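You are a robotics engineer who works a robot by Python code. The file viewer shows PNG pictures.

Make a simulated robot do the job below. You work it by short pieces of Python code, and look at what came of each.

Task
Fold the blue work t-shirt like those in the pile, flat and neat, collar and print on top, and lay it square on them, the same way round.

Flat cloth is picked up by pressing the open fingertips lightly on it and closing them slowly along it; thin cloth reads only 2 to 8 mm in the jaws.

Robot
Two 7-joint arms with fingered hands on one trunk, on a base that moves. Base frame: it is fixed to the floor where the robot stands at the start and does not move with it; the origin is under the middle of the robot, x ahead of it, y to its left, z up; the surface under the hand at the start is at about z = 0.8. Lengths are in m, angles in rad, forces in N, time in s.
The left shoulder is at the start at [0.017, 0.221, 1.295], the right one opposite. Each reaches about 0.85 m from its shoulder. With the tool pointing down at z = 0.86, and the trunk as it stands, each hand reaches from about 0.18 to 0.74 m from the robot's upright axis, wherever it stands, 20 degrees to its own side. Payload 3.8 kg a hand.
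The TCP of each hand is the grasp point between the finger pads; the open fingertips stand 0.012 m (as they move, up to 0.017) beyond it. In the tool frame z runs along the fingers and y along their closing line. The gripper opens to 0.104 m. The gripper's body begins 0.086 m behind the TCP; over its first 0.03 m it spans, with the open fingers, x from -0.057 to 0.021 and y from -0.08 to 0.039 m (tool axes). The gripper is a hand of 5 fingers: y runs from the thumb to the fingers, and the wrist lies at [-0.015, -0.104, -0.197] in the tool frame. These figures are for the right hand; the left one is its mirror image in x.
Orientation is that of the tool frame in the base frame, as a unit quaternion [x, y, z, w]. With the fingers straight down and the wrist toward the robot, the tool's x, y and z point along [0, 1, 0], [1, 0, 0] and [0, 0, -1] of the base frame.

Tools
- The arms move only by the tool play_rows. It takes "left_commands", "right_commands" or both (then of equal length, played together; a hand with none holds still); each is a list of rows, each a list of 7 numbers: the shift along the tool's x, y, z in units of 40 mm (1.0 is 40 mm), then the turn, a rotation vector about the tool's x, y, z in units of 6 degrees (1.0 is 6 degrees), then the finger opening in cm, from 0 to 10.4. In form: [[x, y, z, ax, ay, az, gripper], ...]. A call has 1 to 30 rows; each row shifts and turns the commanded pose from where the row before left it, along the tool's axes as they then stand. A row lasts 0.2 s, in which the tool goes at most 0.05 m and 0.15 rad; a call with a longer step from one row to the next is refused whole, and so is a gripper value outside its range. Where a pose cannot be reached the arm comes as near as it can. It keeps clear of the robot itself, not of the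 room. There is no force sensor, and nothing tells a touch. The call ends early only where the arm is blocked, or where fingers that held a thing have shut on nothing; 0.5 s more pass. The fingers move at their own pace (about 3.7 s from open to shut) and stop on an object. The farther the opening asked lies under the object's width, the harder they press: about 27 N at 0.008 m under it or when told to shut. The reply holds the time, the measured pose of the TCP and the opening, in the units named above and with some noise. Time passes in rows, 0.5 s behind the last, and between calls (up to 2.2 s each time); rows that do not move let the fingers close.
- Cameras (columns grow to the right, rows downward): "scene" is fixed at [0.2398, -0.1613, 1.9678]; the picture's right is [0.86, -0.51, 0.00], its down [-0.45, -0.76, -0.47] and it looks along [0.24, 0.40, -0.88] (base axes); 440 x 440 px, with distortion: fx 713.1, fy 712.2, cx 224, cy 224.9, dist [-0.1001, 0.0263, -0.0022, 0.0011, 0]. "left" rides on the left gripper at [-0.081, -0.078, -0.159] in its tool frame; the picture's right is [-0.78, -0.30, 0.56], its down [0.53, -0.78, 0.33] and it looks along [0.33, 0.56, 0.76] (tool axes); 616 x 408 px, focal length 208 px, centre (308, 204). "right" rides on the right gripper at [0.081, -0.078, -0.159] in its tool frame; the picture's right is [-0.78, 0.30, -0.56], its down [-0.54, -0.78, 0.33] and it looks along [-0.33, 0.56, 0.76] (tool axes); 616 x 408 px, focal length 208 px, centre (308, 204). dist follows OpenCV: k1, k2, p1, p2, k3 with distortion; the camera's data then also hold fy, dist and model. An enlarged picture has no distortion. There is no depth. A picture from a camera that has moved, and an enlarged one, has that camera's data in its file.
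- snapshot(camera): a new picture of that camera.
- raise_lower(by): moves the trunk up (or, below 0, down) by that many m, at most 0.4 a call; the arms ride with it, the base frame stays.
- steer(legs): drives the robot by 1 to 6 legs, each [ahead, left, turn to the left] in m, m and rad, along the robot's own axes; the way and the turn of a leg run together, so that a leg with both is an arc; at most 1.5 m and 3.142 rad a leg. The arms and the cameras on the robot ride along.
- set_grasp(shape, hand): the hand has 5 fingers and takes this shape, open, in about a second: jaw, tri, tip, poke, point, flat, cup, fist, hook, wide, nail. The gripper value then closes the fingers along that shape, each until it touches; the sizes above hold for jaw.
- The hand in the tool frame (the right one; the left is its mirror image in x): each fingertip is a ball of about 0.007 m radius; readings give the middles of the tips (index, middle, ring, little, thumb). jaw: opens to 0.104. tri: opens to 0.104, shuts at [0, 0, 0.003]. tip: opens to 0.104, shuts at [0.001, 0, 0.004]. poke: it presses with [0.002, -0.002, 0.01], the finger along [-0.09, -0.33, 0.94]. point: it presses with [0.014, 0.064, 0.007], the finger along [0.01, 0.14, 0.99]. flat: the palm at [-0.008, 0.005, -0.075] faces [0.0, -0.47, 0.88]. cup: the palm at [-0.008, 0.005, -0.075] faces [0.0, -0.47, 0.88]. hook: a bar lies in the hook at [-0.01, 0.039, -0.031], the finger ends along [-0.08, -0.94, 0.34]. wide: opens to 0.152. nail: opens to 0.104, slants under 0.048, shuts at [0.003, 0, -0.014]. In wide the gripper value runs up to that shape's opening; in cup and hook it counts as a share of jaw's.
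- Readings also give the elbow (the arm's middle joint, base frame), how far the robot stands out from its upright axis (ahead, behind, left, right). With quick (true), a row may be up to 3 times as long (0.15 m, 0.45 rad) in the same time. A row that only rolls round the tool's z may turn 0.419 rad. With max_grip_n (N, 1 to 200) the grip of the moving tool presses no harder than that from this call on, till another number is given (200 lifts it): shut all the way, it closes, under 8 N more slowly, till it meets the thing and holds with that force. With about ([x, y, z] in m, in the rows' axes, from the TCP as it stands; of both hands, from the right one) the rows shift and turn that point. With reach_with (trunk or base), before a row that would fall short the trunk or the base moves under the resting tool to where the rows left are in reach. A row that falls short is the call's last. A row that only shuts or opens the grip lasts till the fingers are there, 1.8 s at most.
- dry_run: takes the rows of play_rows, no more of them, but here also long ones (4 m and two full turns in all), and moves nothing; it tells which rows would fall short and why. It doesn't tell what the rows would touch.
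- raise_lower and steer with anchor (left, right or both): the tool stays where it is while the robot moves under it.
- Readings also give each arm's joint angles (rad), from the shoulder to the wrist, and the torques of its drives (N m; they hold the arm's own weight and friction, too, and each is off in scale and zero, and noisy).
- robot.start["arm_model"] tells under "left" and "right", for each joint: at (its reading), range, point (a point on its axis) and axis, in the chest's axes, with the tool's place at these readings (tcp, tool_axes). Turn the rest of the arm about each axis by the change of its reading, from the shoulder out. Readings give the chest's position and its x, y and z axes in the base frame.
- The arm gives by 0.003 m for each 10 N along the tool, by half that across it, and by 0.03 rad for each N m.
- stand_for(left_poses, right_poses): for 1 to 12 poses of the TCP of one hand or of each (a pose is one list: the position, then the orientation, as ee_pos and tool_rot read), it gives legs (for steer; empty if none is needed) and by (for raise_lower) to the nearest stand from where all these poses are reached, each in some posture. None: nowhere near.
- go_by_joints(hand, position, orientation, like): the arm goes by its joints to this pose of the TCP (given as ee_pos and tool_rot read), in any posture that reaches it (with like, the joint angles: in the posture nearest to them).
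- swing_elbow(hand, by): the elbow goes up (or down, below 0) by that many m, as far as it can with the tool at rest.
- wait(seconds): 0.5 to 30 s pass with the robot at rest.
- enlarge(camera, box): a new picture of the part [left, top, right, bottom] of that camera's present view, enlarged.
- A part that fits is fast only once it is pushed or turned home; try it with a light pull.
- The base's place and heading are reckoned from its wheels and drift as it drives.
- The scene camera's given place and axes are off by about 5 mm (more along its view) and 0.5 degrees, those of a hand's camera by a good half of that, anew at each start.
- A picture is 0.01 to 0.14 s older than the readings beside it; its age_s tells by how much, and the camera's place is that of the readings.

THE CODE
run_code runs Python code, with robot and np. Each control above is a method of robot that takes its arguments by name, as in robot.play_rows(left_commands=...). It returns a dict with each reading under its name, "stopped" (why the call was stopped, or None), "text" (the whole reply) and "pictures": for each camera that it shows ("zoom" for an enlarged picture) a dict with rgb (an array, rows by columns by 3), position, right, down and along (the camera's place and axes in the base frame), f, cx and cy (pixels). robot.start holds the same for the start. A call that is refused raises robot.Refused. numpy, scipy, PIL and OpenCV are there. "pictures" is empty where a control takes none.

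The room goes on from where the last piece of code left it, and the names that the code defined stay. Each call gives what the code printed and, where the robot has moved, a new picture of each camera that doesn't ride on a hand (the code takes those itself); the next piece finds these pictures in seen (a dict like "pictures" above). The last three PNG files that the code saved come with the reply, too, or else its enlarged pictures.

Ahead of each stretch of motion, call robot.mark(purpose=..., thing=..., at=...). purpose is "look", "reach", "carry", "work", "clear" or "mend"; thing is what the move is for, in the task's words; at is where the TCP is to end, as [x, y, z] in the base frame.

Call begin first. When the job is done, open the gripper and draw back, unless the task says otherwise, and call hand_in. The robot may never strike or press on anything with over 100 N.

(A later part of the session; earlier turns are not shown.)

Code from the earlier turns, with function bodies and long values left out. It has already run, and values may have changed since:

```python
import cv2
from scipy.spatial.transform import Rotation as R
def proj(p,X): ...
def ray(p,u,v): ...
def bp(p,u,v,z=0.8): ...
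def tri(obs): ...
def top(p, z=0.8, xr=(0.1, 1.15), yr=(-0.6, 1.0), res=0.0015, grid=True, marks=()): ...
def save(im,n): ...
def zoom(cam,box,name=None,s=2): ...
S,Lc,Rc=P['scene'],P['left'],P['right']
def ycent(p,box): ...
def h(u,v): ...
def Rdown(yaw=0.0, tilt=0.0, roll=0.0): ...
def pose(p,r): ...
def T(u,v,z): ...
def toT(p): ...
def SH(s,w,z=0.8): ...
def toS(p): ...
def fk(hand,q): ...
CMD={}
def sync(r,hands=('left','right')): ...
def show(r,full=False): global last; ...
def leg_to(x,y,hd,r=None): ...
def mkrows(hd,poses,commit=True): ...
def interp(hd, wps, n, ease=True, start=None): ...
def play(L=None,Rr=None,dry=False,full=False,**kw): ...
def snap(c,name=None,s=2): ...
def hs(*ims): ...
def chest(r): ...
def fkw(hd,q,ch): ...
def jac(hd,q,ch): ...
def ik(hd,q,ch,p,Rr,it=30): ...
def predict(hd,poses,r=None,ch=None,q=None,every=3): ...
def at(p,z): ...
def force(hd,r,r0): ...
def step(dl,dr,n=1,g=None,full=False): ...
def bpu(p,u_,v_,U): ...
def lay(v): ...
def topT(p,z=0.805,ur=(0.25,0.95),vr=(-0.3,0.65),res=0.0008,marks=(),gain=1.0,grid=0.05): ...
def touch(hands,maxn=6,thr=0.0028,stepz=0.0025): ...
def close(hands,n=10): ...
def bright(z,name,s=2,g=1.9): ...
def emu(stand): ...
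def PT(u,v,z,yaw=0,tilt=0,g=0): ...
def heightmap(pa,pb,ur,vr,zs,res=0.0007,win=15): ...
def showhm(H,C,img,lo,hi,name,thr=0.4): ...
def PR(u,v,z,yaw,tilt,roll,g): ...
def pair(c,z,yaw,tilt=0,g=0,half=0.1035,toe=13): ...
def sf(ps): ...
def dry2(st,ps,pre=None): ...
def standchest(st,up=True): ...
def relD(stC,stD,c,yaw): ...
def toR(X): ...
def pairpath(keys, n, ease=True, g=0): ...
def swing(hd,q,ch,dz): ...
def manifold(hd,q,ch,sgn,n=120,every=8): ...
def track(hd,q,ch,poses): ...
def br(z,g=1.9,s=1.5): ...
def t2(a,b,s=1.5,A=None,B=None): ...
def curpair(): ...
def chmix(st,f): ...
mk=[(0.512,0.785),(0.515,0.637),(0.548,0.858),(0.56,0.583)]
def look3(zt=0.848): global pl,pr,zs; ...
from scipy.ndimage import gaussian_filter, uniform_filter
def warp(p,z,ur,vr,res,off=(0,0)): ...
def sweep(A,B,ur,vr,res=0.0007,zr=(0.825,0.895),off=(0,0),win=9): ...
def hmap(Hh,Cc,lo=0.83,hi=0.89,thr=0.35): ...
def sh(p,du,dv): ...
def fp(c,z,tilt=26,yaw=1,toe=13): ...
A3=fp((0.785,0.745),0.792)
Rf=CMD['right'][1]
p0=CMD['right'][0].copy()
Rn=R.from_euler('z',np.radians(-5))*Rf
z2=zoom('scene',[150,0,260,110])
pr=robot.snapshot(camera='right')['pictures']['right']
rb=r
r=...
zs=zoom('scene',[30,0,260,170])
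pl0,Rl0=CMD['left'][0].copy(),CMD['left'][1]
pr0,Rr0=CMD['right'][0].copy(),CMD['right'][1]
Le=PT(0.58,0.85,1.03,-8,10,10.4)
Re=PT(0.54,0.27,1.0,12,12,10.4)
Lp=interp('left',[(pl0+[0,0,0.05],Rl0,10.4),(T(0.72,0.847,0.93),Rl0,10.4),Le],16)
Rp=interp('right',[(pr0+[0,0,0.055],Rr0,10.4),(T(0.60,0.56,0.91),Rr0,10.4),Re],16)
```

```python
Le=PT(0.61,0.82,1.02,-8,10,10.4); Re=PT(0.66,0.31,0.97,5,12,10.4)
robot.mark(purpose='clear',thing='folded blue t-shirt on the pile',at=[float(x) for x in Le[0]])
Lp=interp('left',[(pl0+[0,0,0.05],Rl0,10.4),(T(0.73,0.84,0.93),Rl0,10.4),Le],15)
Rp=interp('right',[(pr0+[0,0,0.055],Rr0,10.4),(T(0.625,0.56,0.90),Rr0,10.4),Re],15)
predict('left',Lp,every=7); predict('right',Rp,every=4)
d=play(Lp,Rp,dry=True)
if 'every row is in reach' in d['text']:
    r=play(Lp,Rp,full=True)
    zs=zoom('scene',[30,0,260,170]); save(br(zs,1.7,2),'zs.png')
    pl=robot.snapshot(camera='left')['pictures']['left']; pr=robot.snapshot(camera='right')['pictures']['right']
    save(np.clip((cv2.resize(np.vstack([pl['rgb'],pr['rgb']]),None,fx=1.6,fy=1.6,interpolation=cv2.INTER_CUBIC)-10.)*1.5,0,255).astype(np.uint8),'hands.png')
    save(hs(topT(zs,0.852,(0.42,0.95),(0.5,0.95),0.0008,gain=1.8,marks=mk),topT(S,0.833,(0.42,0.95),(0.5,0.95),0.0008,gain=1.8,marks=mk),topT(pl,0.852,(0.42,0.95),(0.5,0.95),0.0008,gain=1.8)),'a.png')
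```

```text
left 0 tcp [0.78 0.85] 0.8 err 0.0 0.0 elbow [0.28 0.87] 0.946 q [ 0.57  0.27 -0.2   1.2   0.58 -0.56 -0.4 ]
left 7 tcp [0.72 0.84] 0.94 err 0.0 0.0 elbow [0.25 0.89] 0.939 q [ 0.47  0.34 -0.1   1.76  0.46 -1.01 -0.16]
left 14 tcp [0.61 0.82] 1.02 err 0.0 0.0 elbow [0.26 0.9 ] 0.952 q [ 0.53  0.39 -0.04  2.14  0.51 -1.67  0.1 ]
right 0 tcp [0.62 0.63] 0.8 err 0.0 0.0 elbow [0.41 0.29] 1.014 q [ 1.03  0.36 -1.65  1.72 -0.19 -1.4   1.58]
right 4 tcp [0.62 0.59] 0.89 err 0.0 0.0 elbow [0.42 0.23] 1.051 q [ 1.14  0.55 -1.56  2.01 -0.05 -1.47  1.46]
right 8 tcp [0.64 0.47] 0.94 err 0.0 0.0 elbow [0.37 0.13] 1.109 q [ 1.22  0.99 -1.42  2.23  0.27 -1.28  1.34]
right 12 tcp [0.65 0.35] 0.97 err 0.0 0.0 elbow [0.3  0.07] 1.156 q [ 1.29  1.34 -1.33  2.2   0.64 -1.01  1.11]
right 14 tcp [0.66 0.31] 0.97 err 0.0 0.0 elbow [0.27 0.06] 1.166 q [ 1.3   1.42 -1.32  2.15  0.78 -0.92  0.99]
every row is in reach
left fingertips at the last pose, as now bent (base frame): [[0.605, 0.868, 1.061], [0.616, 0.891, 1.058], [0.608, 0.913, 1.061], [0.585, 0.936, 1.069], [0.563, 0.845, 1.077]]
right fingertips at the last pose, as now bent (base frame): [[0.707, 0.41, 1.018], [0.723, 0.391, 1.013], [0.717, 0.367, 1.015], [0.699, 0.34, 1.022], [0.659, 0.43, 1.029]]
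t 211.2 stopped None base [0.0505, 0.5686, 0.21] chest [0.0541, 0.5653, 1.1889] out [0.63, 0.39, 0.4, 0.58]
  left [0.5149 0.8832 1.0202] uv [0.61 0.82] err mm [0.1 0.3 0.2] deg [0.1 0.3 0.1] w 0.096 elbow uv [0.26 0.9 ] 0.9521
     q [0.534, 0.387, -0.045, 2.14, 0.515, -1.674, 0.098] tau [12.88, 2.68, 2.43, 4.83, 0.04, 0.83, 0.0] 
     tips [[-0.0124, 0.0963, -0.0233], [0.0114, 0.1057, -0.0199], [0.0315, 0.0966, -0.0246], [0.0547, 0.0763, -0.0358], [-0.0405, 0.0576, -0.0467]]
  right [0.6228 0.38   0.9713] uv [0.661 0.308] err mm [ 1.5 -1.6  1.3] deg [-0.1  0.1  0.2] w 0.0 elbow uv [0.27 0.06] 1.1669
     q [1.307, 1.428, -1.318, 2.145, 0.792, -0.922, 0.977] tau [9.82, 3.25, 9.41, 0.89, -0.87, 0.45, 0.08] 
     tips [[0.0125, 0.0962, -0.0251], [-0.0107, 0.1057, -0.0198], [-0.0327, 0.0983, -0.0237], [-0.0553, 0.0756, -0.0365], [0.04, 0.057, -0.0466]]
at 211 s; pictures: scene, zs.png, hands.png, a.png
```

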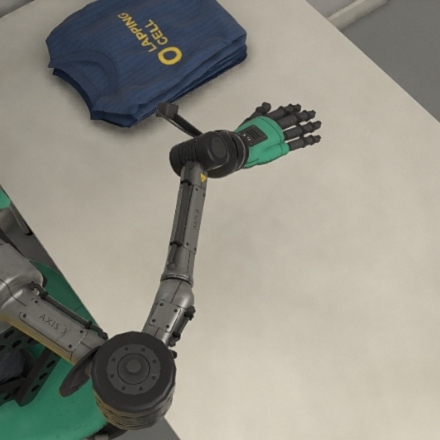

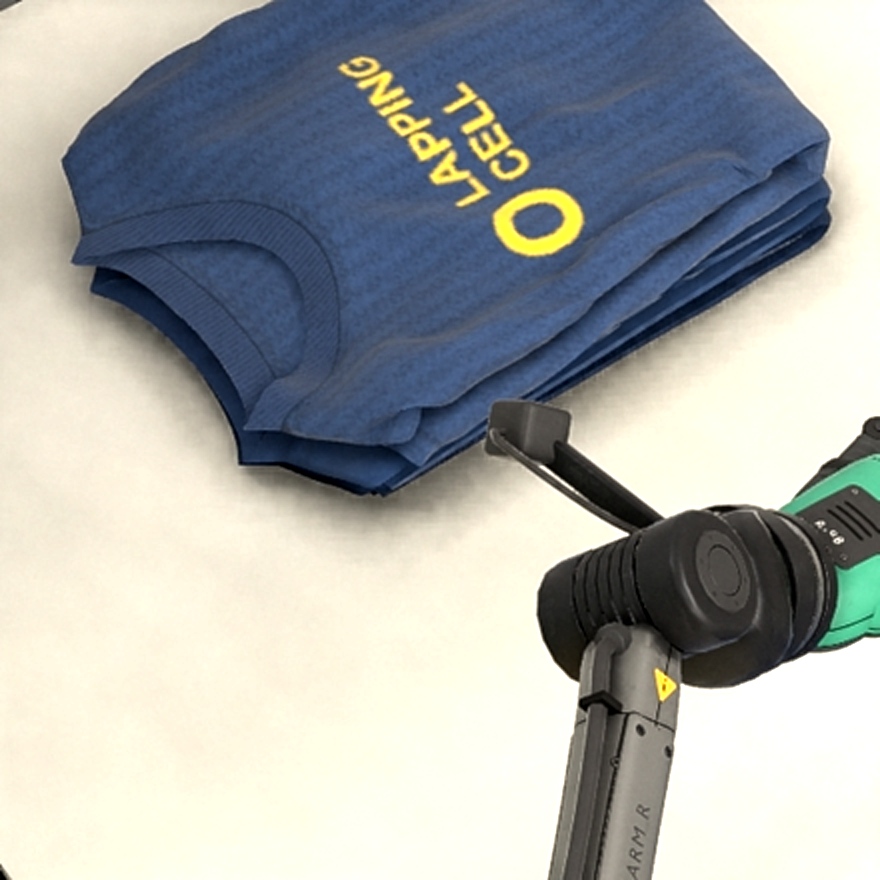

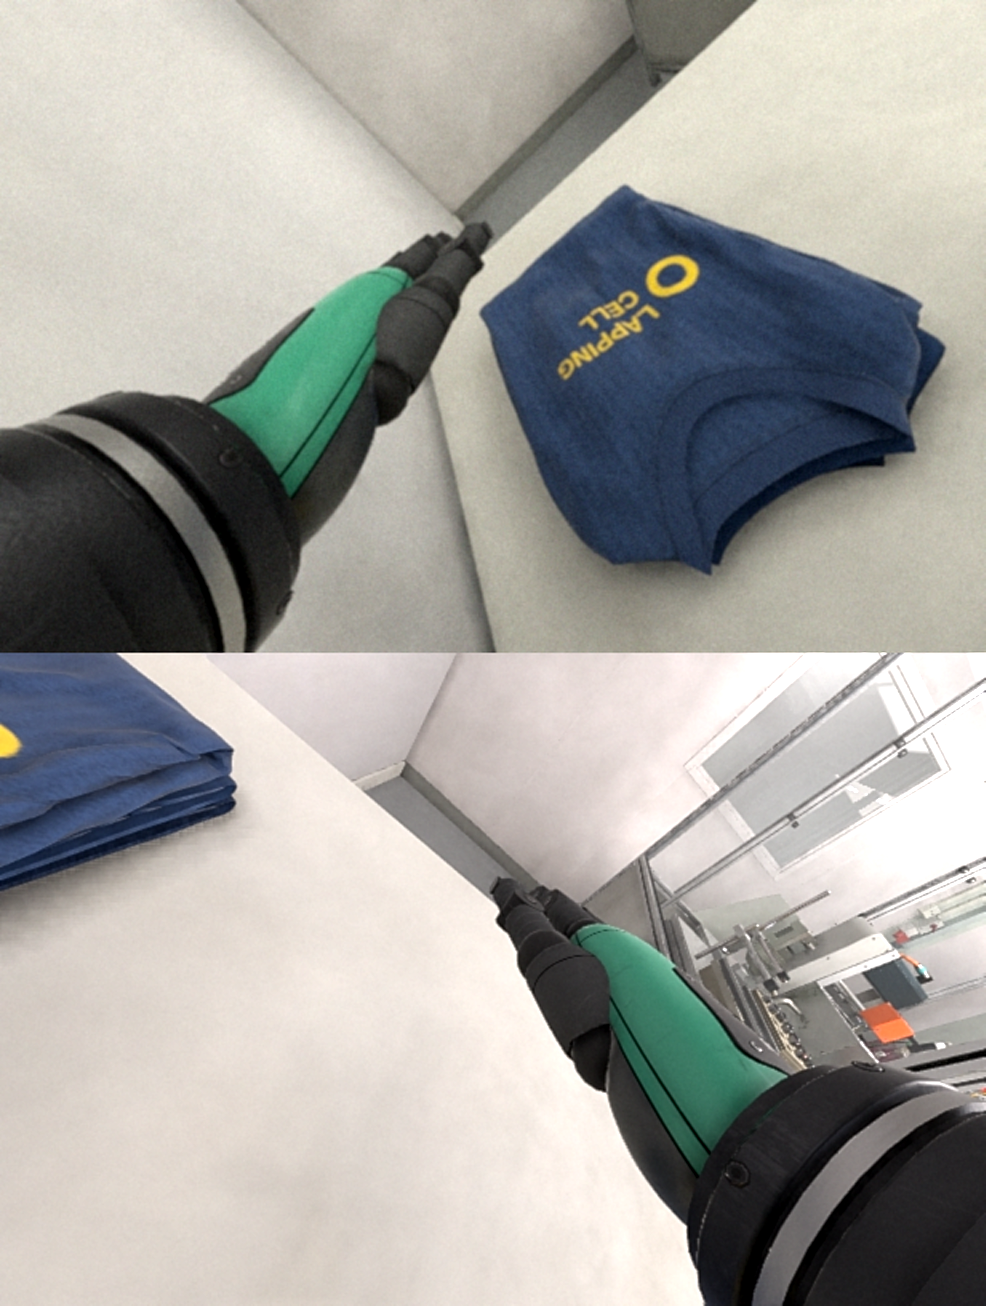

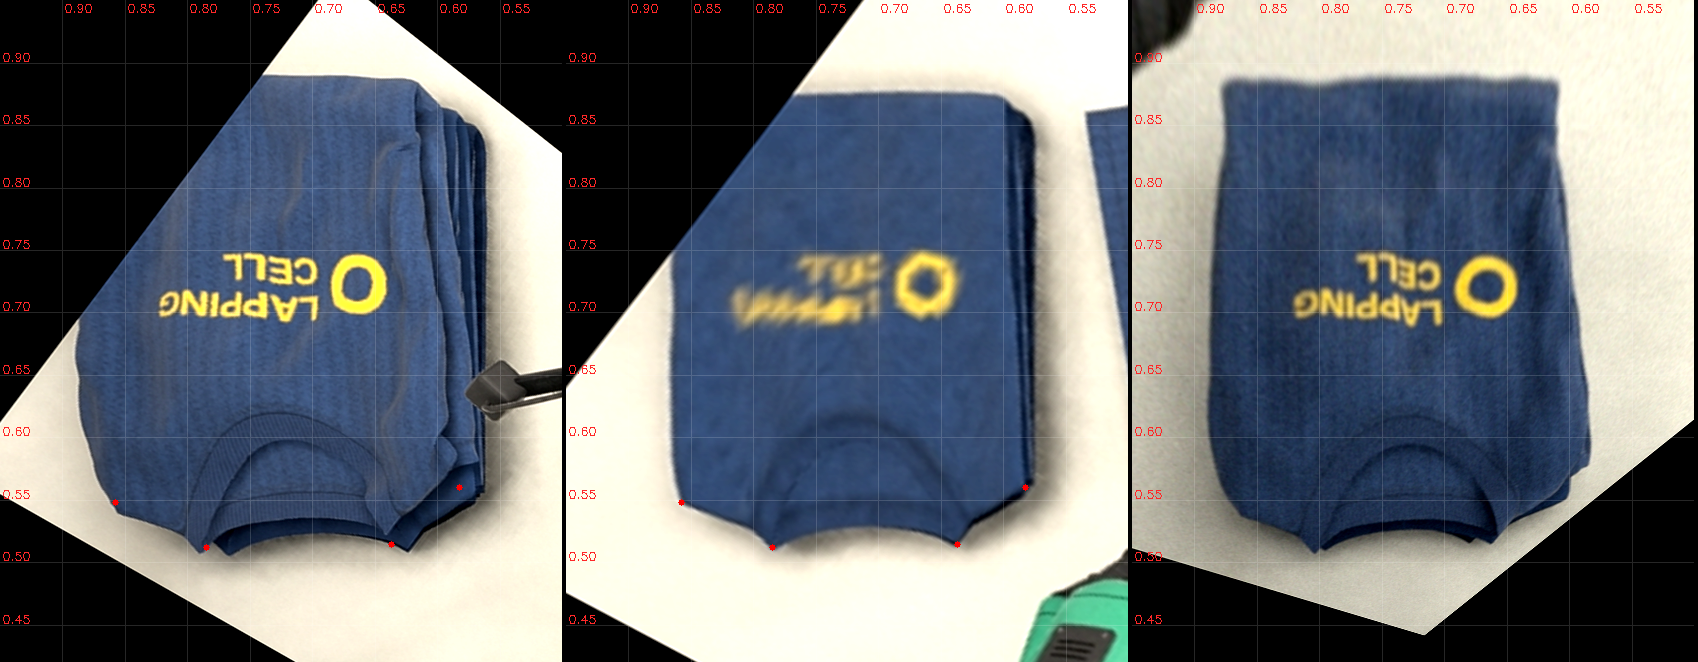

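```python
ZL=zoom('left',[290,100,610,370]); ZS=zoom('scene',[40,0,255,140]); ZR=zoom('right',[0,0,170,160])
save(br(ZL,2.2,2),'zl.png'); save(br(ZR,2.2,1.6),'zr.png')
zso=sh(zs,-0.002,0.012)
for n,o in dict(FR=[(pl,625/1.6,186/1.6),(zso,828/2,135/2),(pr,233/1.6,95/1.6)],ring=[(pl,672/1.6,275/1.6),(zso,538/2,222/2)],G=[(pl,566/1.6,369/1.6),(zso,353/2,68/2)],
   tipL=[(pl,711/1.6,574/1.6),(zso,71/2,263/2)],tipR=[(pl,914/1.6,451/1.6),(zso,244/2,430/2)],shL=[(pl,612/1.6,564/1.6),(zso,62/2,160/2)],neck=[(pl,720/1.6,373/1.6),(zso,318/2,245/2)]).items():
    X,e=tri(o); print(n,toT(X).round(3),X[2].round(3),e)
# has the pile itself moved?
p=robot.snapshot(camera='scene')['pictures']['scene']
save(hs(cv2.resize(S['rgb'][0:140,35:260],None,fx=3.5,fy=3.5,interpolation=cv2.INTER_CUBIC),cv2.resize(p['rgb'][0:140,35:260],None,fx=3.5,fy=3.5,interpolation=cv2.INTER_CUBIC)),'cmp.png')
```

```text
FR [0.869 0.618] 0.863 [array([-1.8,  0.1]), array([-3. ,  5.2]), array([ 2.5, -1.1])]
ring [0.715 0.668] 0.86 [array([-0.8, -0.5]), array([-0.7,  1.2])]
G [0.691 0.808] 0.874 [array([-0.4, -0.3]), array([-0.2,  0.7])]
tipL [0.507 0.804] 0.849 [array([0.3, 0.7]), array([ 0.6, -0.1])]
tipR [0.519 0.66 ] 0.843 [array([-3.5, -3.7]), array([-3.1,  1.5])]
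shL [0.537 0.862] 0.858 [array([0. , 0.1]), array([ 0.2, -0. ])]
neck [0.604 0.709] 0.88 [array([-1.7, -1.7]), array([-1.8,  1.7])]
at 211 s; pictures: zl.png, zr.png, cmp.png
```

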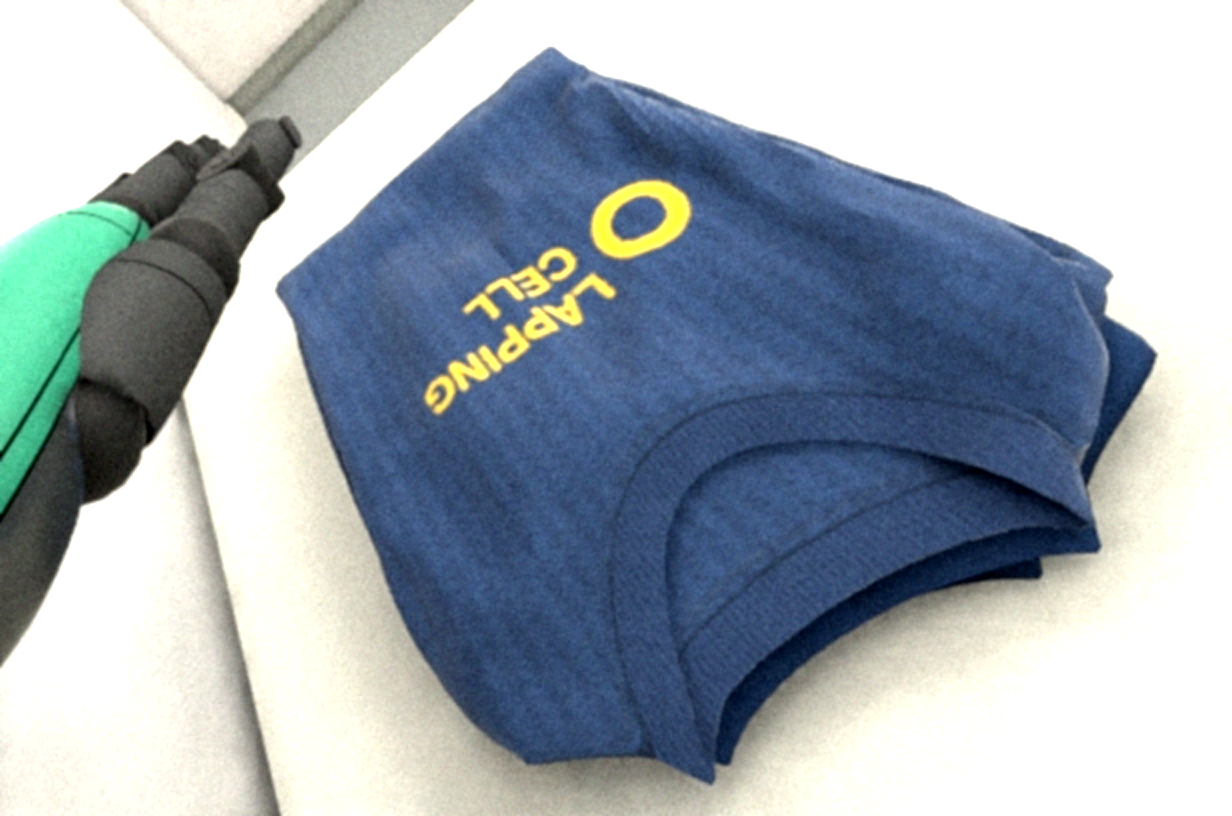

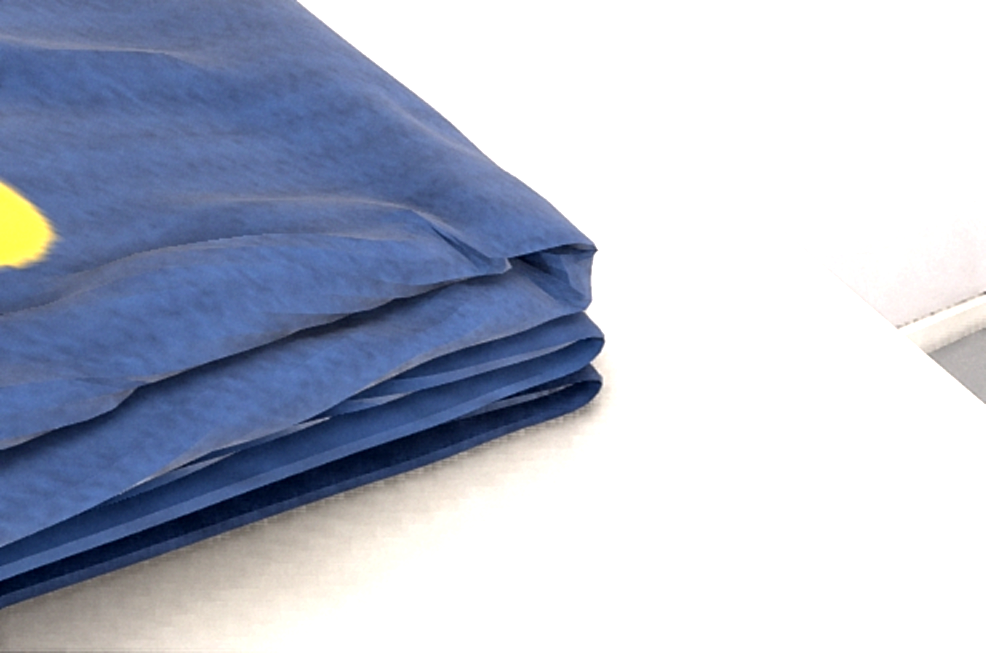

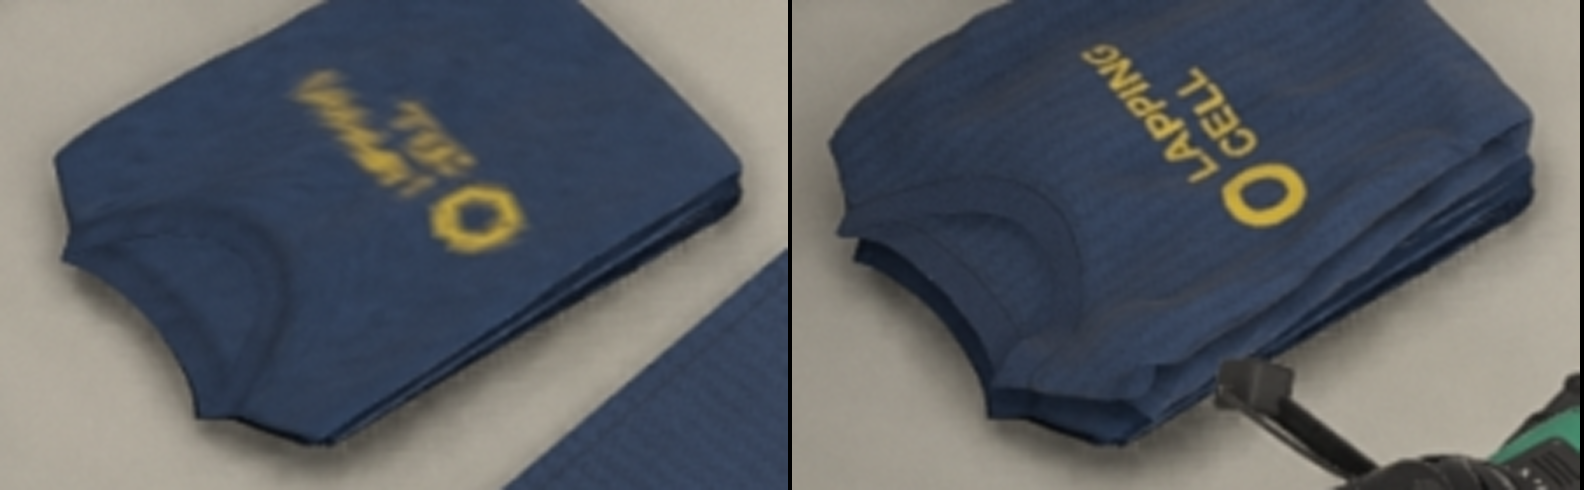

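```python
save(br(ZS,2.0,2),'zs2.png')
for n,o in dict(pL=[(ZL,729/2,765/2),(zso,91/2,292/2)],pR=[(ZL,1099/2,550/2),(zso,240/2,459/2)],pSh=[(ZL,1157/2,353/2),(zso,368/2,487/2)],tipL=[(ZL,713/2,782/2),(zso,71/2,263/2)],tipR=[(ZL,1092/2,527/2),(zso,244/2,430/2)],shL=[(ZL,527/2,763/2),(zso,62/2,160/2)],
    G=[(ZL,437/2,397/2),(zso,353/2,68/2)],ring=[(ZL,641/2,219/2),(zso,538/2,222/2)]).items():
    X,e=tri(o); print(n,toT(X).round(3),X[2].round(3),e)
ZSo=sh(ZS,-0.002,0.012)
def sweep2(A,B,ur,vr,res=0.001,zr=(0.83,0.9),off=(0,0),win=12,s1=1.5,s2=7):
    zs_=np.arange(zr[0],zr[1],0.0015); C=[]
    for z in zs_:
        a,ma=warp(A,z,ur,vr,res); b,mb=warp(B,z,ur,vr,res,off)
        a=gaussian_filter(a,s1)-gaussian_filter(a,s2); b=gaussian_filter(b,s1)-gaussian_filter(b,s2)
        a=np.clip(a,-0.05,0.05); b=np.clip(b,-0.05,0.05)
        c=gaussian_filter(a*b,win)/np.sqrt(gaussian_filter(a*a,win)*gaussian_filter(b*b,win)+1e-12); c[~(ma&mb)]=-1; C.append(c)
    C=np.array(C); return zs_[C.argmax(0)],C.max(0)
ur,vr=(0.5,0.9),(0.58,0.91); best=None
for du in (-0.006,-0.003,0,0.003,0.006):
    Hh,Cc=sweep2(ZL,ZSo,ur,vr,off=(du,0)); s=Cc[Cc>-0.9].mean(); print(du,round(s,3))
    if best is None or s>best[0]: best=(s,du,Hh,Cc)
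s,du,Hh,Cc=best
save(hs(cv2.resize(hmap(Hh,Cc,thr=0.3),None,fx=1.6,fy=1.6),topT(ZL,0.86,ur,vr,0.000625,gain=2.4),topT(ZSo,0.86,ur,vr,0.000625,gain=2.0)),'h.png')
for u in np.arange(0.85,0.52,-0.03):
    i=int((ur[1]-u)/0.001); print(round(u,2),' '.join(f'{Hh[i,j]:.3f}' if Cc[i,j]>0.3 else '  -  ' for j in range(30,320,20)))
print('v   ',' '.join(f'{vr[1]-j*0.001:.3f}' for j in range(30,320,20)))
```

```text
pL [0.51  0.799] 0.828 [array([0.2, 0.4]), array([ 0.3, -0.1])]
pR [0.516 0.656] 0.827 [array([0.7, 0.7]), array([ 0.5, -0.2])]
pSh [0.555 0.595] 0.836 [array([-1.9, -1.4]), array([-1. ,  0.6])]
tipL [0.507 0.804] 0.849 [array([0.4, 1.1]), array([ 0.6, -0.1])]
tipR [0.521 0.657] 0.846 [array([-0.9, -0.9]), array([-0.5,  0.2])]
shL [0.536 0.861] 0.858 [array([0.1, 0.2]), array([ 0.2, -0. ])]
G [0.693 0.81 ] 0.872 [array([-0.4, -0.3]), array([-0.2,  0.5])]
ring [0.715 0.668] 0.859 [array([-1.7, -1.1]), array([-0.9,  1.7])]
-0.006 0.424
-0.003 0.461
0 0.499
0.003 0.521
0.006 0.464
0.85   -     -     -     -     -     -     -     -   0.857 0.858 0.860 0.861   -   0.858   -  
0.82   -     -     -     -   0.852 0.843 0.842 0.858 0.869 0.834 0.836 0.870 0.879 0.860 0.860
0.79   -     -     -     -   0.831 0.875 0.858 0.873 0.872 0.875 0.861 0.848 0.846 0.879 0.863
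0.76   -     -     -     -     -   0.896 0.866 0.863 0.861 0.860 0.860 0.872 0.873 0.888 0.863
0.73   -     -   0.846 0.855 0.858 0.867 0.867 0.866 0.857 0.857 0.860 0.861 0.863 0.890 0.860
0.7   -     -   0.869 0.872 0.873 0.872 0.869 0.867 0.857 0.858 0.860 0.861 0.861 0.831 0.831
0.67   -     -   0.870 0.873 0.876 0.875 0.872 0.870 0.861 0.879 0.861 0.860 0.869   -   0.858
0.64 0.873 0.875 0.870 0.845 0.861 0.878 0.878 0.875   -     -   0.858 0.870 0.870 0.893 0.860
0.61 0.869 0.872 0.873 0.873 0.888 0.891 0.861 0.857 0.869 0.864 0.858 0.869   -     -   0.861
0.58 0.861 0.867 0.872 0.869 0.887 0.849 0.851 0.849 0.849 0.851 0.852 0.857   -   0.831 0.830
0.55 0.860 0.861 0.860 0.854 0.851 0.848 0.833 0.831 0.830 0.830 0.855 0.857   -   0.878 0.879
v    0.880 0.860 0.840 0.820 0.800 0.780 0.760 0.740 0.720 0.700 0.680 0.660 0.640 0.620 0.600
at 211 s; pictures: zs2.png, h.png
```

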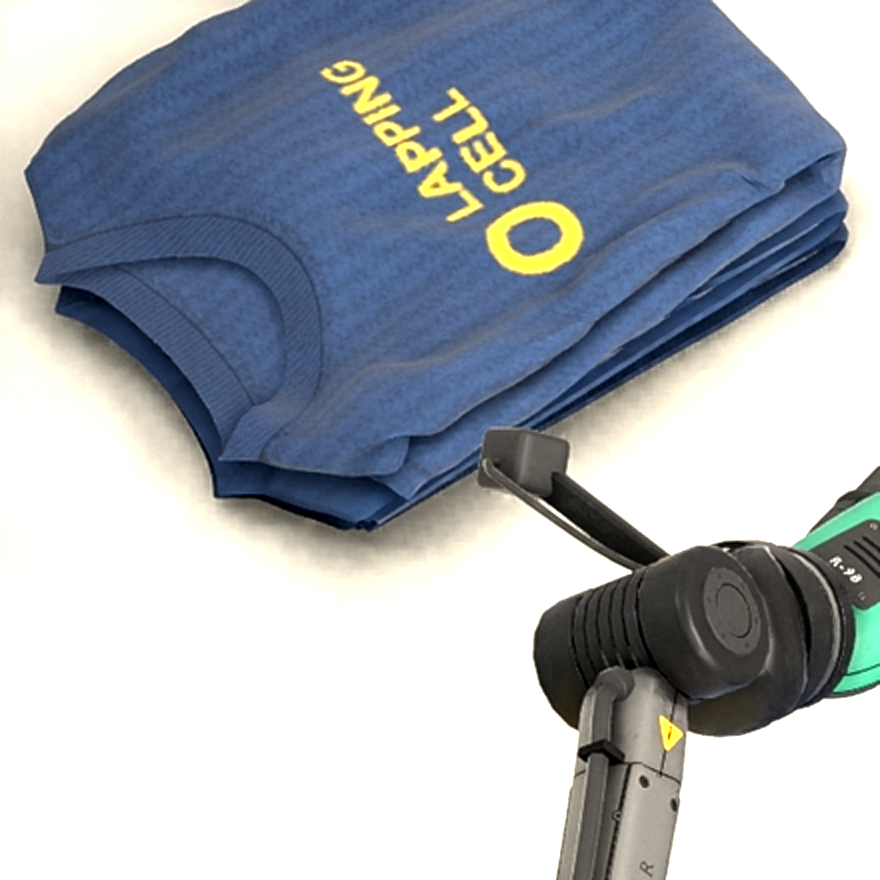

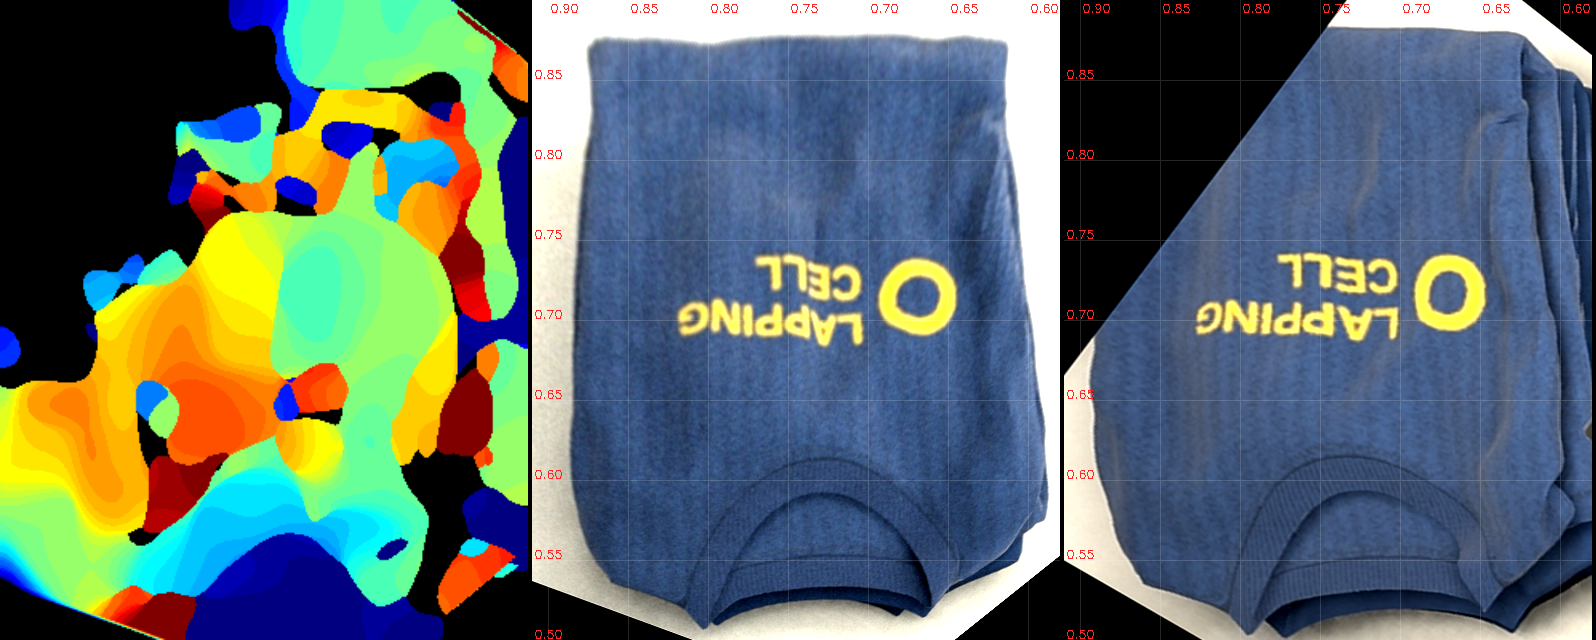

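```python
Rq=R.from_euler('z',np.radians(-11))*A3[0][1]
Lp=interp('left',[(T(0.622,0.812,0.87),Rq,10.4),(T(0.625,0.812,0.825),Rq,10.4),(T(0.625,0.812,0.797),Rq,10.4)],14)
predict('left',Lp,every=4)
d=play(Lp,None,dry=True)
```

```text
left 0 tcp [0.61 0.82] 1.01 err 0.0 0.0 elbow [0.25 0.9 ] 0.946 q [ 0.49  0.39 -0.04  2.15  0.52 -1.62  0.08]
left 4 tcp [0.62 0.81] 0.95 err 0.0 0.0 elbow [0.19 0.89] 0.922 q [ 0.25  0.38 -0.    2.14  0.55 -1.29 -0.1 ]
left 8 tcp [0.62 0.81] 0.87 err 0.0 0.0 elbow [0.14 0.89] 0.915 q [ 0.05  0.4  -0.01  2.01  0.71 -0.87 -0.42]
left 12 tcp [0.63 0.81] 0.81 err 0.0 0.0 elbow [0.13 0.89] 0.912 q [ 0.02  0.38 -0.05  1.86  0.76 -0.7  -0.54]
left 13 tcp [0.63 0.81] 0.8 err 0.0 0.0 elbow [0.13 0.89] 0.912 q [ 0.02  0.38 -0.06  1.84  0.77 -0.68 -0.56]
every row is in reach
left fingertips at the last pose, as now bent (base frame): [[0.599, 0.839, 0.858], [0.616, 0.858, 0.861], [0.612, 0.881, 0.863], [0.595, 0.909, 0.867], [0.548, 0.823, 0.859]]
at 211 s; pictures: scene
```

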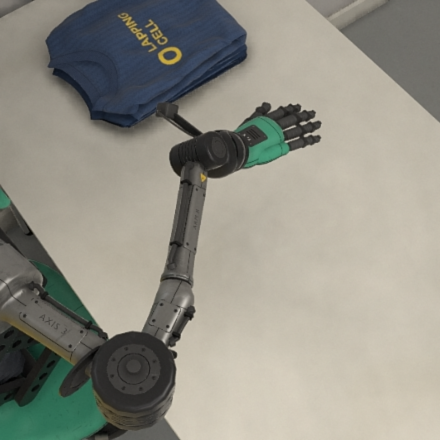

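```python
robot.mark(purpose='work',thing='folded blue t-shirt, pat the left chest flat',at=[float(x) for x in T(0.625,0.812,0.793)])
Lp=interp('left',[(T(0.622,0.812,0.87),Rq,10.4),(T(0.625,0.812,0.825),Rq,10.4),(T(0.625,0.812,0.793),Rq,10.4)],15)
r=play(Lp,None,full=True)
for i in range(2):
    if r['stopped'] or r['left_ee_pos'][2]-CMD['left'][0][2]>0.003: break
    r=step(np.array([0,0,-0.005]),None,n=1,full=True)
zs=zoom('scene',[30,0,260,170]); save(br(zs,1.7,2),'zs.png')
```

```text
t 214.6 stopped None base [0.0505, 0.5686, 0.21] chest [0.0533, 0.5649, 1.1896] out [0.63, 0.39, 0.39, 0.57]
  left [0.5298 0.8771 0.7947] uv [0.624 0.813] err mm [-0.8  0.5  1.7] deg [-0.2 -0.1 -0.2] w 0.0 elbow uv [0.13 0.89] 0.9131
     q [0.019, 0.382, -0.061, 1.826, 0.789, -0.665, -0.569] tau [7.06, 3.74, 1.82, 5.29, 0.13, 0.24, -0.12] 
     tips [[-0.0121, 0.0981, -0.0266], [0.0114, 0.1057, -0.0199], [0.0315, 0.0966, -0.0246], [0.0547, 0.0763, -0.0358], [-0.0405, 0.0568, -0.0483]]
  right [0.6223 0.3803 0.9714] uv [0.661 0.309] err mm [ 1.  -1.3  1.4] deg [-0.1  0.1  0.2] w 0.0 elbow uv [0.27 0.06] 1.1669
     q [1.306, 1.426, -1.319, 2.145, 0.787, -0.922, 0.981] tau [10.13, 3.19, 9.54, 0.7, -0.86, 0.53, 0.07] 
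     tips [[0.0125, 0.0962, -0.0251], [-0.0107, 0.1057, -0.0198], [-0.0327, 0.0983, -0.0237], [-0.0553, 0.0756, -0.0365], [0.04, 0.057, -0.0466]]
t 215.3 stopped None base [0.0504, 0.5686, 0.21] chest [0.0525, 0.565, 1.1894] out [0.63, 0.39, 0.39, 0.58]
  left [0.5302 0.8765 0.7929] uv [0.625 0.812] err mm [-0.4 -0.1  4.9] deg [-0.6 -0.7 -0.1] w 0.0 elbow uv [0.13 0.89] 0.9131
     q [0.016, 0.384, -0.065, 1.815, 0.805, -0.646, -0.581] tau [4.58, 4.65, 1.38, 3.74, -0.32, -0.3, -0.28] 
     tips [[-0.0118, 0.0969, -0.0253], [0.01, 0.1073, -0.0195], [0.0315, 0.0966, -0.0246], [0.0547, 0.0763, -0.0358], [-0.0405, 0.0568, -0.0483]]
  right [0.6219 0.3803 0.9716] uv [0.66  0.309] err mm [ 0.6 -1.3  1.6] deg [-0.1  0.1  0.2] w 0.0 elbow uv [0.27 0.06] 1.167
     q [1.306, 1.426, -1.319, 2.145, 0.787, -0.922, 0.981] tau [10.1, 3.07, 9.4, 0.75, -0.85, 0.53, 0.07] 
     tips [[0.0125, 0.0962, -0.0251], [-0.0107, 0.1057, -0.0198], [-0.0327, 0.0983, -0.0237], [-0.0553, 0.0756, -0.0365], [0.04, 0.057, -0.0466]]
at 215 s; pictures: scene, zs.png
```

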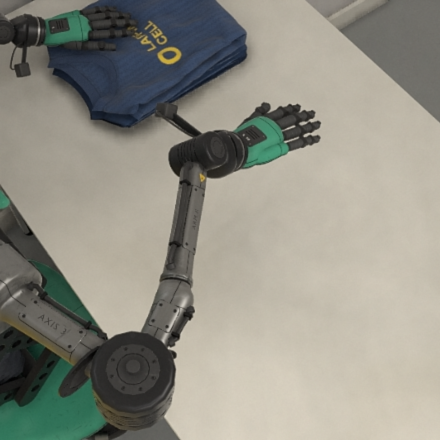

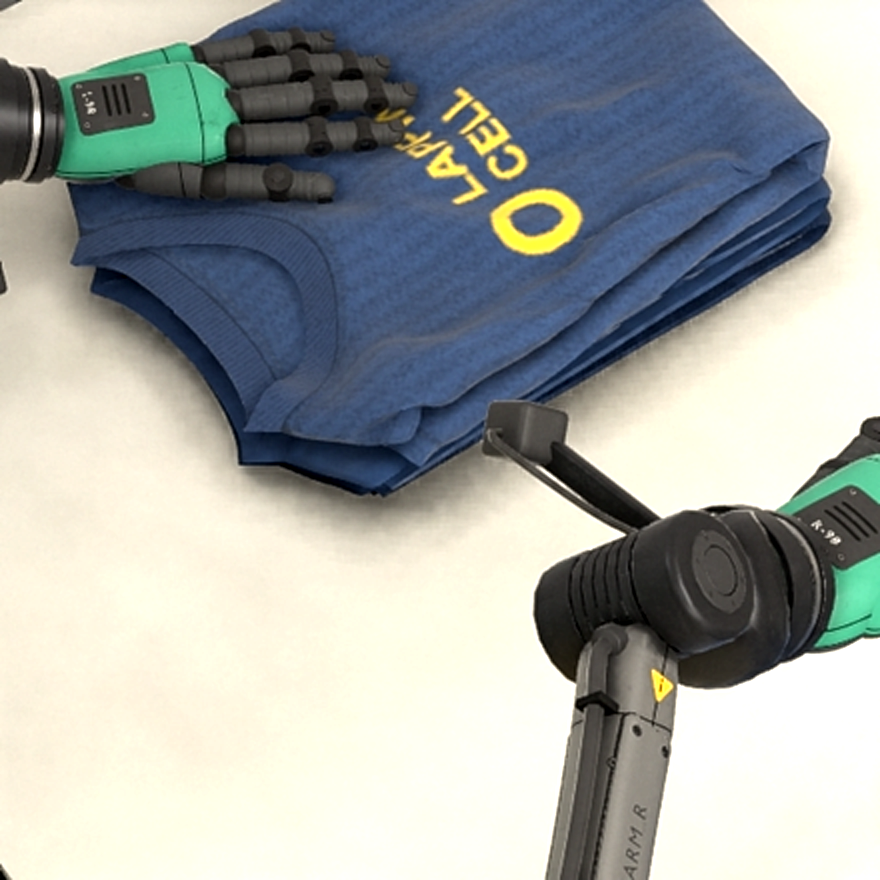

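```python
Le=PT(0.60,0.82,1.03,-8,10,10.4)
robot.mark(purpose='clear',thing='folded blue t-shirt on the pile',at=[float(x) for x in Le[0]])
Lp=interp('left',[(T(0.625,0.812,0.85),Rq,10.4),Le],12)
r=play(Lp,None,full=True)
ZL=zoom('left',[290,100,610,370]); ZS=zoom('scene',[40,0,255,140]); ZSo=sh(ZS,-0.002,0.012)
save(br(ZL,2.2,2),'zl.png'); save(br(ZS,2.0,2),'zs2.png')
best=None
for du in (0,0.0015,0.003,0.0045):
    Hh,Cc=sweep2(ZL,ZSo,ur,vr,off=(du,0)); s=Cc[Cc>-0.9].mean(); print(du,round(s,3))
    if best is None or s>best[0]: best=(s,du,Hh,Cc)
s,du,Hh,Cc=best
save(hs(cv2.resize(hmap(Hh,Cc,thr=0.3),None,fx=1.6,fy=1.6),topT(ZL,0.86,ur,vr,0.000625,gain=2.4),topT(ZSo,0.86,ur,vr,0.000625,gain=2.0)),'h.png')
for u in np.arange(0.85,0.52,-0.03):
    i=int((ur[1]-u)/0.001); print(round(u,2),' '.join(f'{Hh[i,j]:.3f}' if Cc[i,j]>0.3 else '  -  ' for j in range(30,320,20)))
print('v   ',' '.join(f'{vr[1]-j*0.001:.3f}' for j in range(30,320,20)))
```

```text
t 218.4 stopped None base [0.0505, 0.5686, 0.21] chest [0.0539, 0.5655, 1.1895] out [0.63, 0.39, 0.4, 0.57]
  left [0.5048 0.8825 1.0298] uv [0.6   0.821] err mm [-0.1  0.7 -0.2] deg [-0.   0.3  0.1] w 0.0 elbow uv [0.26 0.9 ] 0.9529
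     q [0.538, 0.386, -0.028, 2.175, 0.524, -1.716, 0.103] tau [12.4, 3.29, 2.51, 4.55, -0.03, 0.85, 0.03] 
     tips [[-0.0107, 0.0938, -0.0214], [0.0111, 0.1059, -0.0202], [0.0315, 0.0966, -0.0246], [0.0547, 0.0763, -0.0358], [-0.0402, 0.0568, -0.0474]]
  right [0.6227 0.3807 0.9712] uv [0.661 0.309] err mm [ 1.4 -0.9  1.2] deg [-0.1  0.1  0.2] w 0.0 elbow uv [0.27 0.06] 1.167
     q [1.306, 1.426, -1.319, 2.145, 0.787, -0.922, 0.981] tau [10.44, 3.18, 9.48, 0.89, -0.8, 0.5, 0.05] 
     tips [[0.0125, 0.0962, -0.0251], [-0.0107, 0.1057, -0.0198], [-0.0327, 0.0983, -0.0237], [-0.0553, 0.0756, -0.0365], [0.04, 0.057, -0.0466]]
0 0.5
0.0015 0.521
0.003 0.528
0.0045 0.509
0.85   -     -     -     -     -     -     -     -   0.855 0.857 0.858 0.861   -   0.858 0.881
0.82   -     -     -     -   0.852 0.843 0.840 0.857 0.870 0.833 0.834 0.870 0.879 0.879 0.860
0.79   -     -     -     -     -   0.872 0.857 0.872 0.870 0.873 0.872 0.845 0.845 0.845 0.861
0.76   -     -     -     -     -   0.869 0.866 0.863 0.861 0.860 0.860 0.870 0.872 0.863 0.863
0.73   -     -     -   0.852 0.867 0.866 0.866 0.866 0.857 0.857 0.860 0.863 0.863 0.890 0.860
0.7   -     -   0.866 0.867 0.869 0.867 0.867 0.866 0.857 0.857 0.860 0.863 0.863 0.831 0.830
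0.67   -   0.849 0.869 0.870 0.872 0.869 0.869 0.867 0.861 0.878 0.860 0.860 0.869   -   0.876
0.64 0.870 0.873 0.870 0.857 0.857 0.873 0.873 0.872 0.869   -   0.858 0.870 0.870 0.893 0.860
0.61 0.867 0.872 0.872 0.870 0.872   -   0.858 0.857 0.867 0.863 0.858 0.881 0.851   -   0.861
0.58 0.860 0.866 0.870 0.869 0.855 0.851 0.849 0.849 0.849 0.851 0.852 0.855   -     -   0.830
0.55 0.858 0.860 0.860 0.852 0.851 0.848 0.833 0.833 0.830 0.846 0.854 0.857   -   0.849 0.890
v    0.880 0.860 0.840 0.820 0.800 0.780 0.760 0.740 0.720 0.700 0.680 0.660 0.640 0.620 0.600
at 218 s; pictures: scene, zl.png, zs2.png, h.png
```

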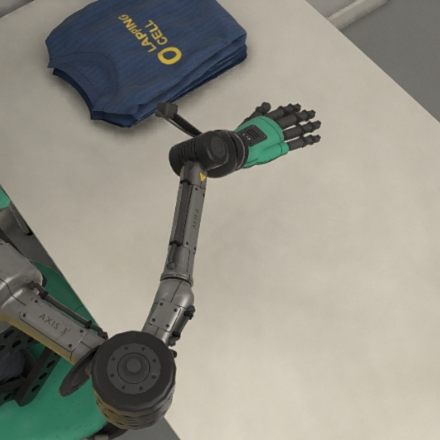

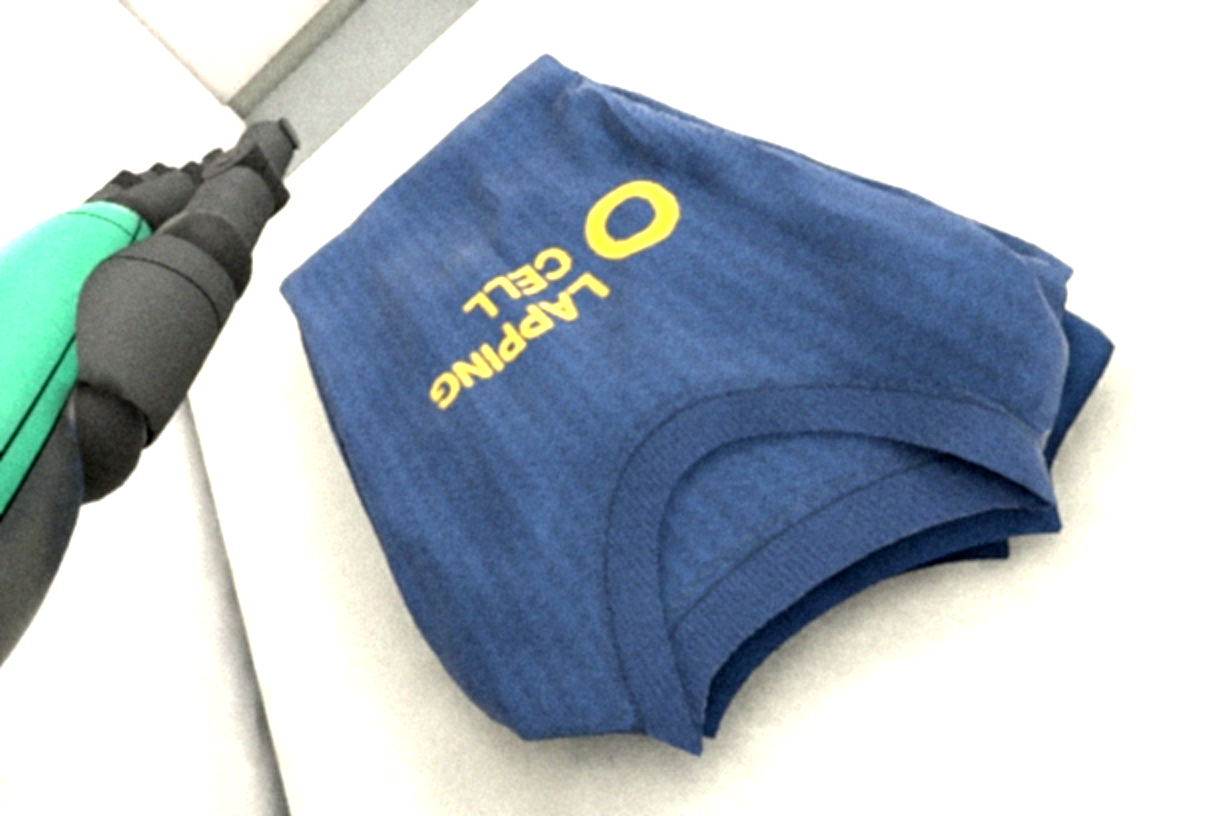

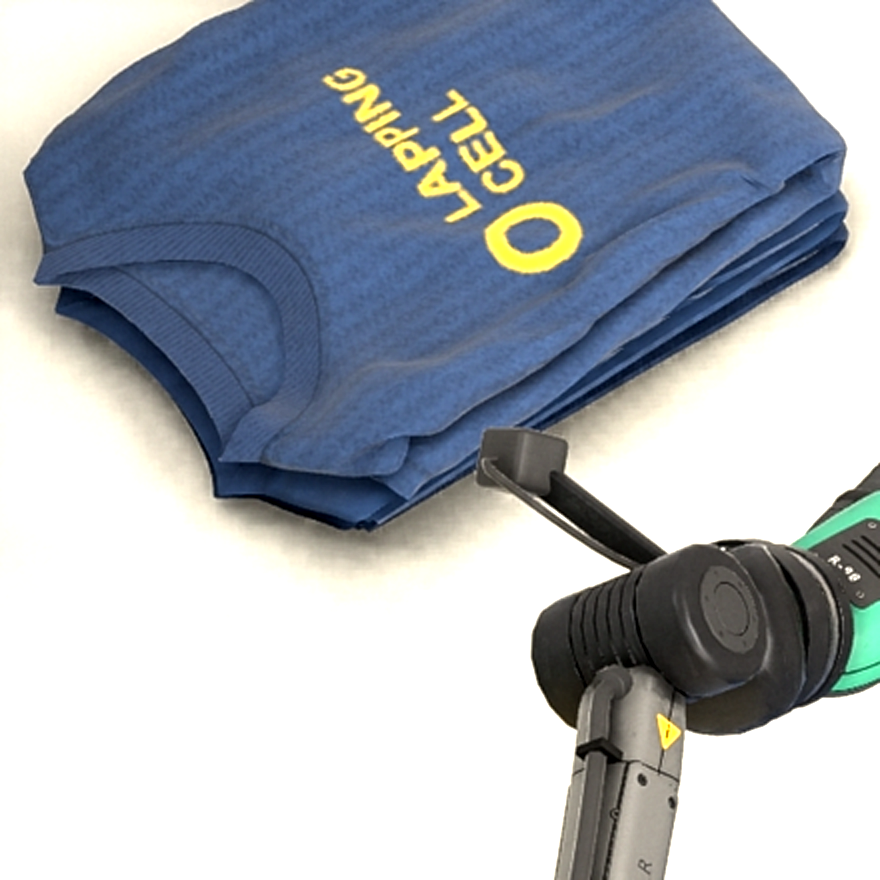

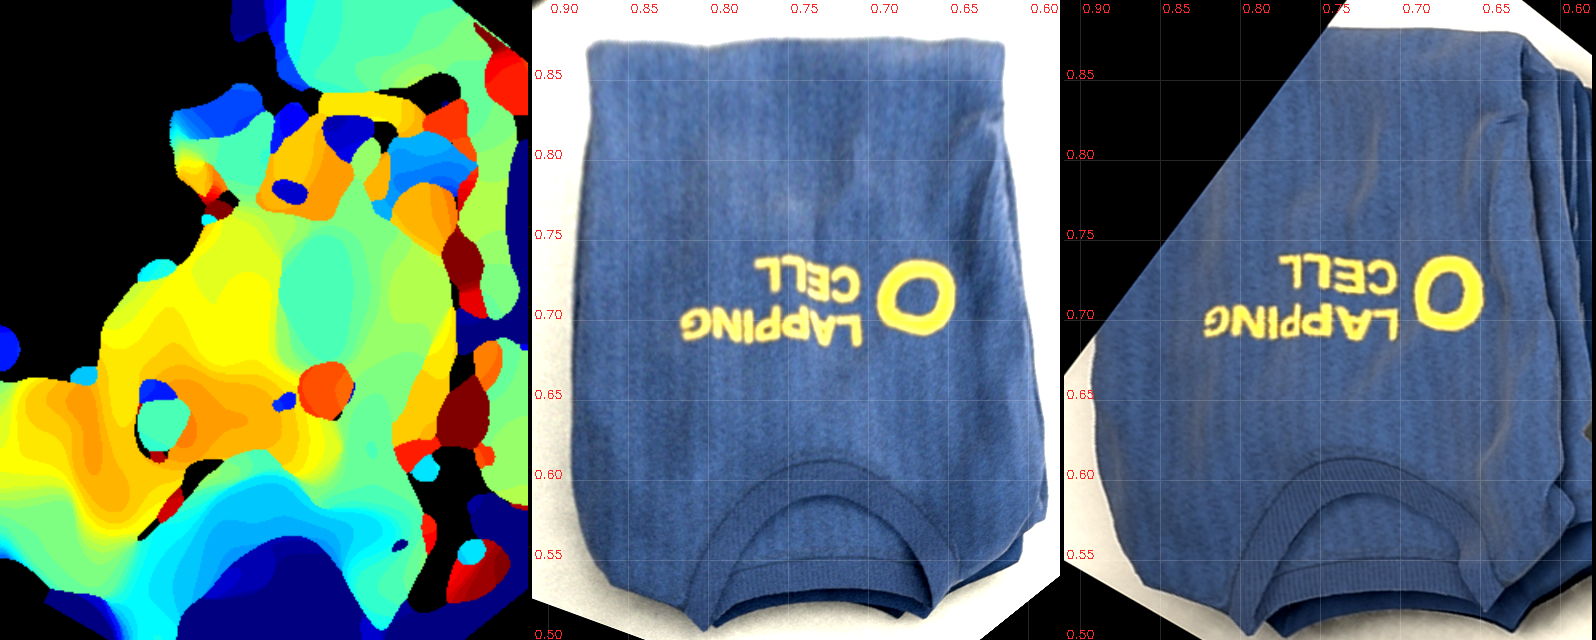

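```python
robot.mark(purpose='clear',thing='hands, open and clear of the pile',at=[float(x) for x in Le[0]])
r=robot.set_grasp(shape='jaw',hand='left'); r=robot.set_grasp(shape='jaw',hand='right'); show(r,True)
zs=zoom('scene',[30,0,260,170]); save(br(zs,1.6,2),'zs.png')
```

```text
t 220.2 stopped None base [0.0505, 0.5686, 0.21] chest [0.0539, 0.5654, 1.1895] out [0.59, 0.39, 0.4, 0.57]
  left [0.505  0.8825 1.0293] uv [0.6   0.821] err mm [ 0.1  0.7 -0.7] deg [-0.   0.1 -0.2] w 0.0973 elbow uv [0.26 0.9 ] 0.9519
     q [0.534, 0.386, -0.026, 2.175, 0.527, -1.71, 0.099] tau [12.41, 3.26, 2.31, 4.63, -0.02, 0.81, 0.03] 
     tips [[-0.0063, 0.058, 0.0031], [0.0107, 0.0588, 0.0042], [0.029, 0.0596, -0.0002], [0.0432, 0.0557, -0.0188], [0.0003, -0.0583, 0.0019]]
  right [0.6228 0.3807 0.9711] uv [0.661 0.309] err mm [ 1.5 -0.9  1.1] deg [-0.1  0.1  0.2] w 0.0992 elbow uv [0.27 0.06] 1.167
     q [1.306, 1.426, -1.319, 2.145, 0.787, -0.922, 0.981] tau [10.57, 3.64, 9.59, 0.65, -0.72, 0.4, 0.0] 
     tips [[0.0062, 0.06, 0.0017], [-0.0112, 0.0611, 0.0036], [-0.0279, 0.0623, -0.0006], [-0.0453, 0.0612, -0.0215], [0.0079, -0.0539, 0.0038]]
at 221 s; pictures: scene, zs.png
```

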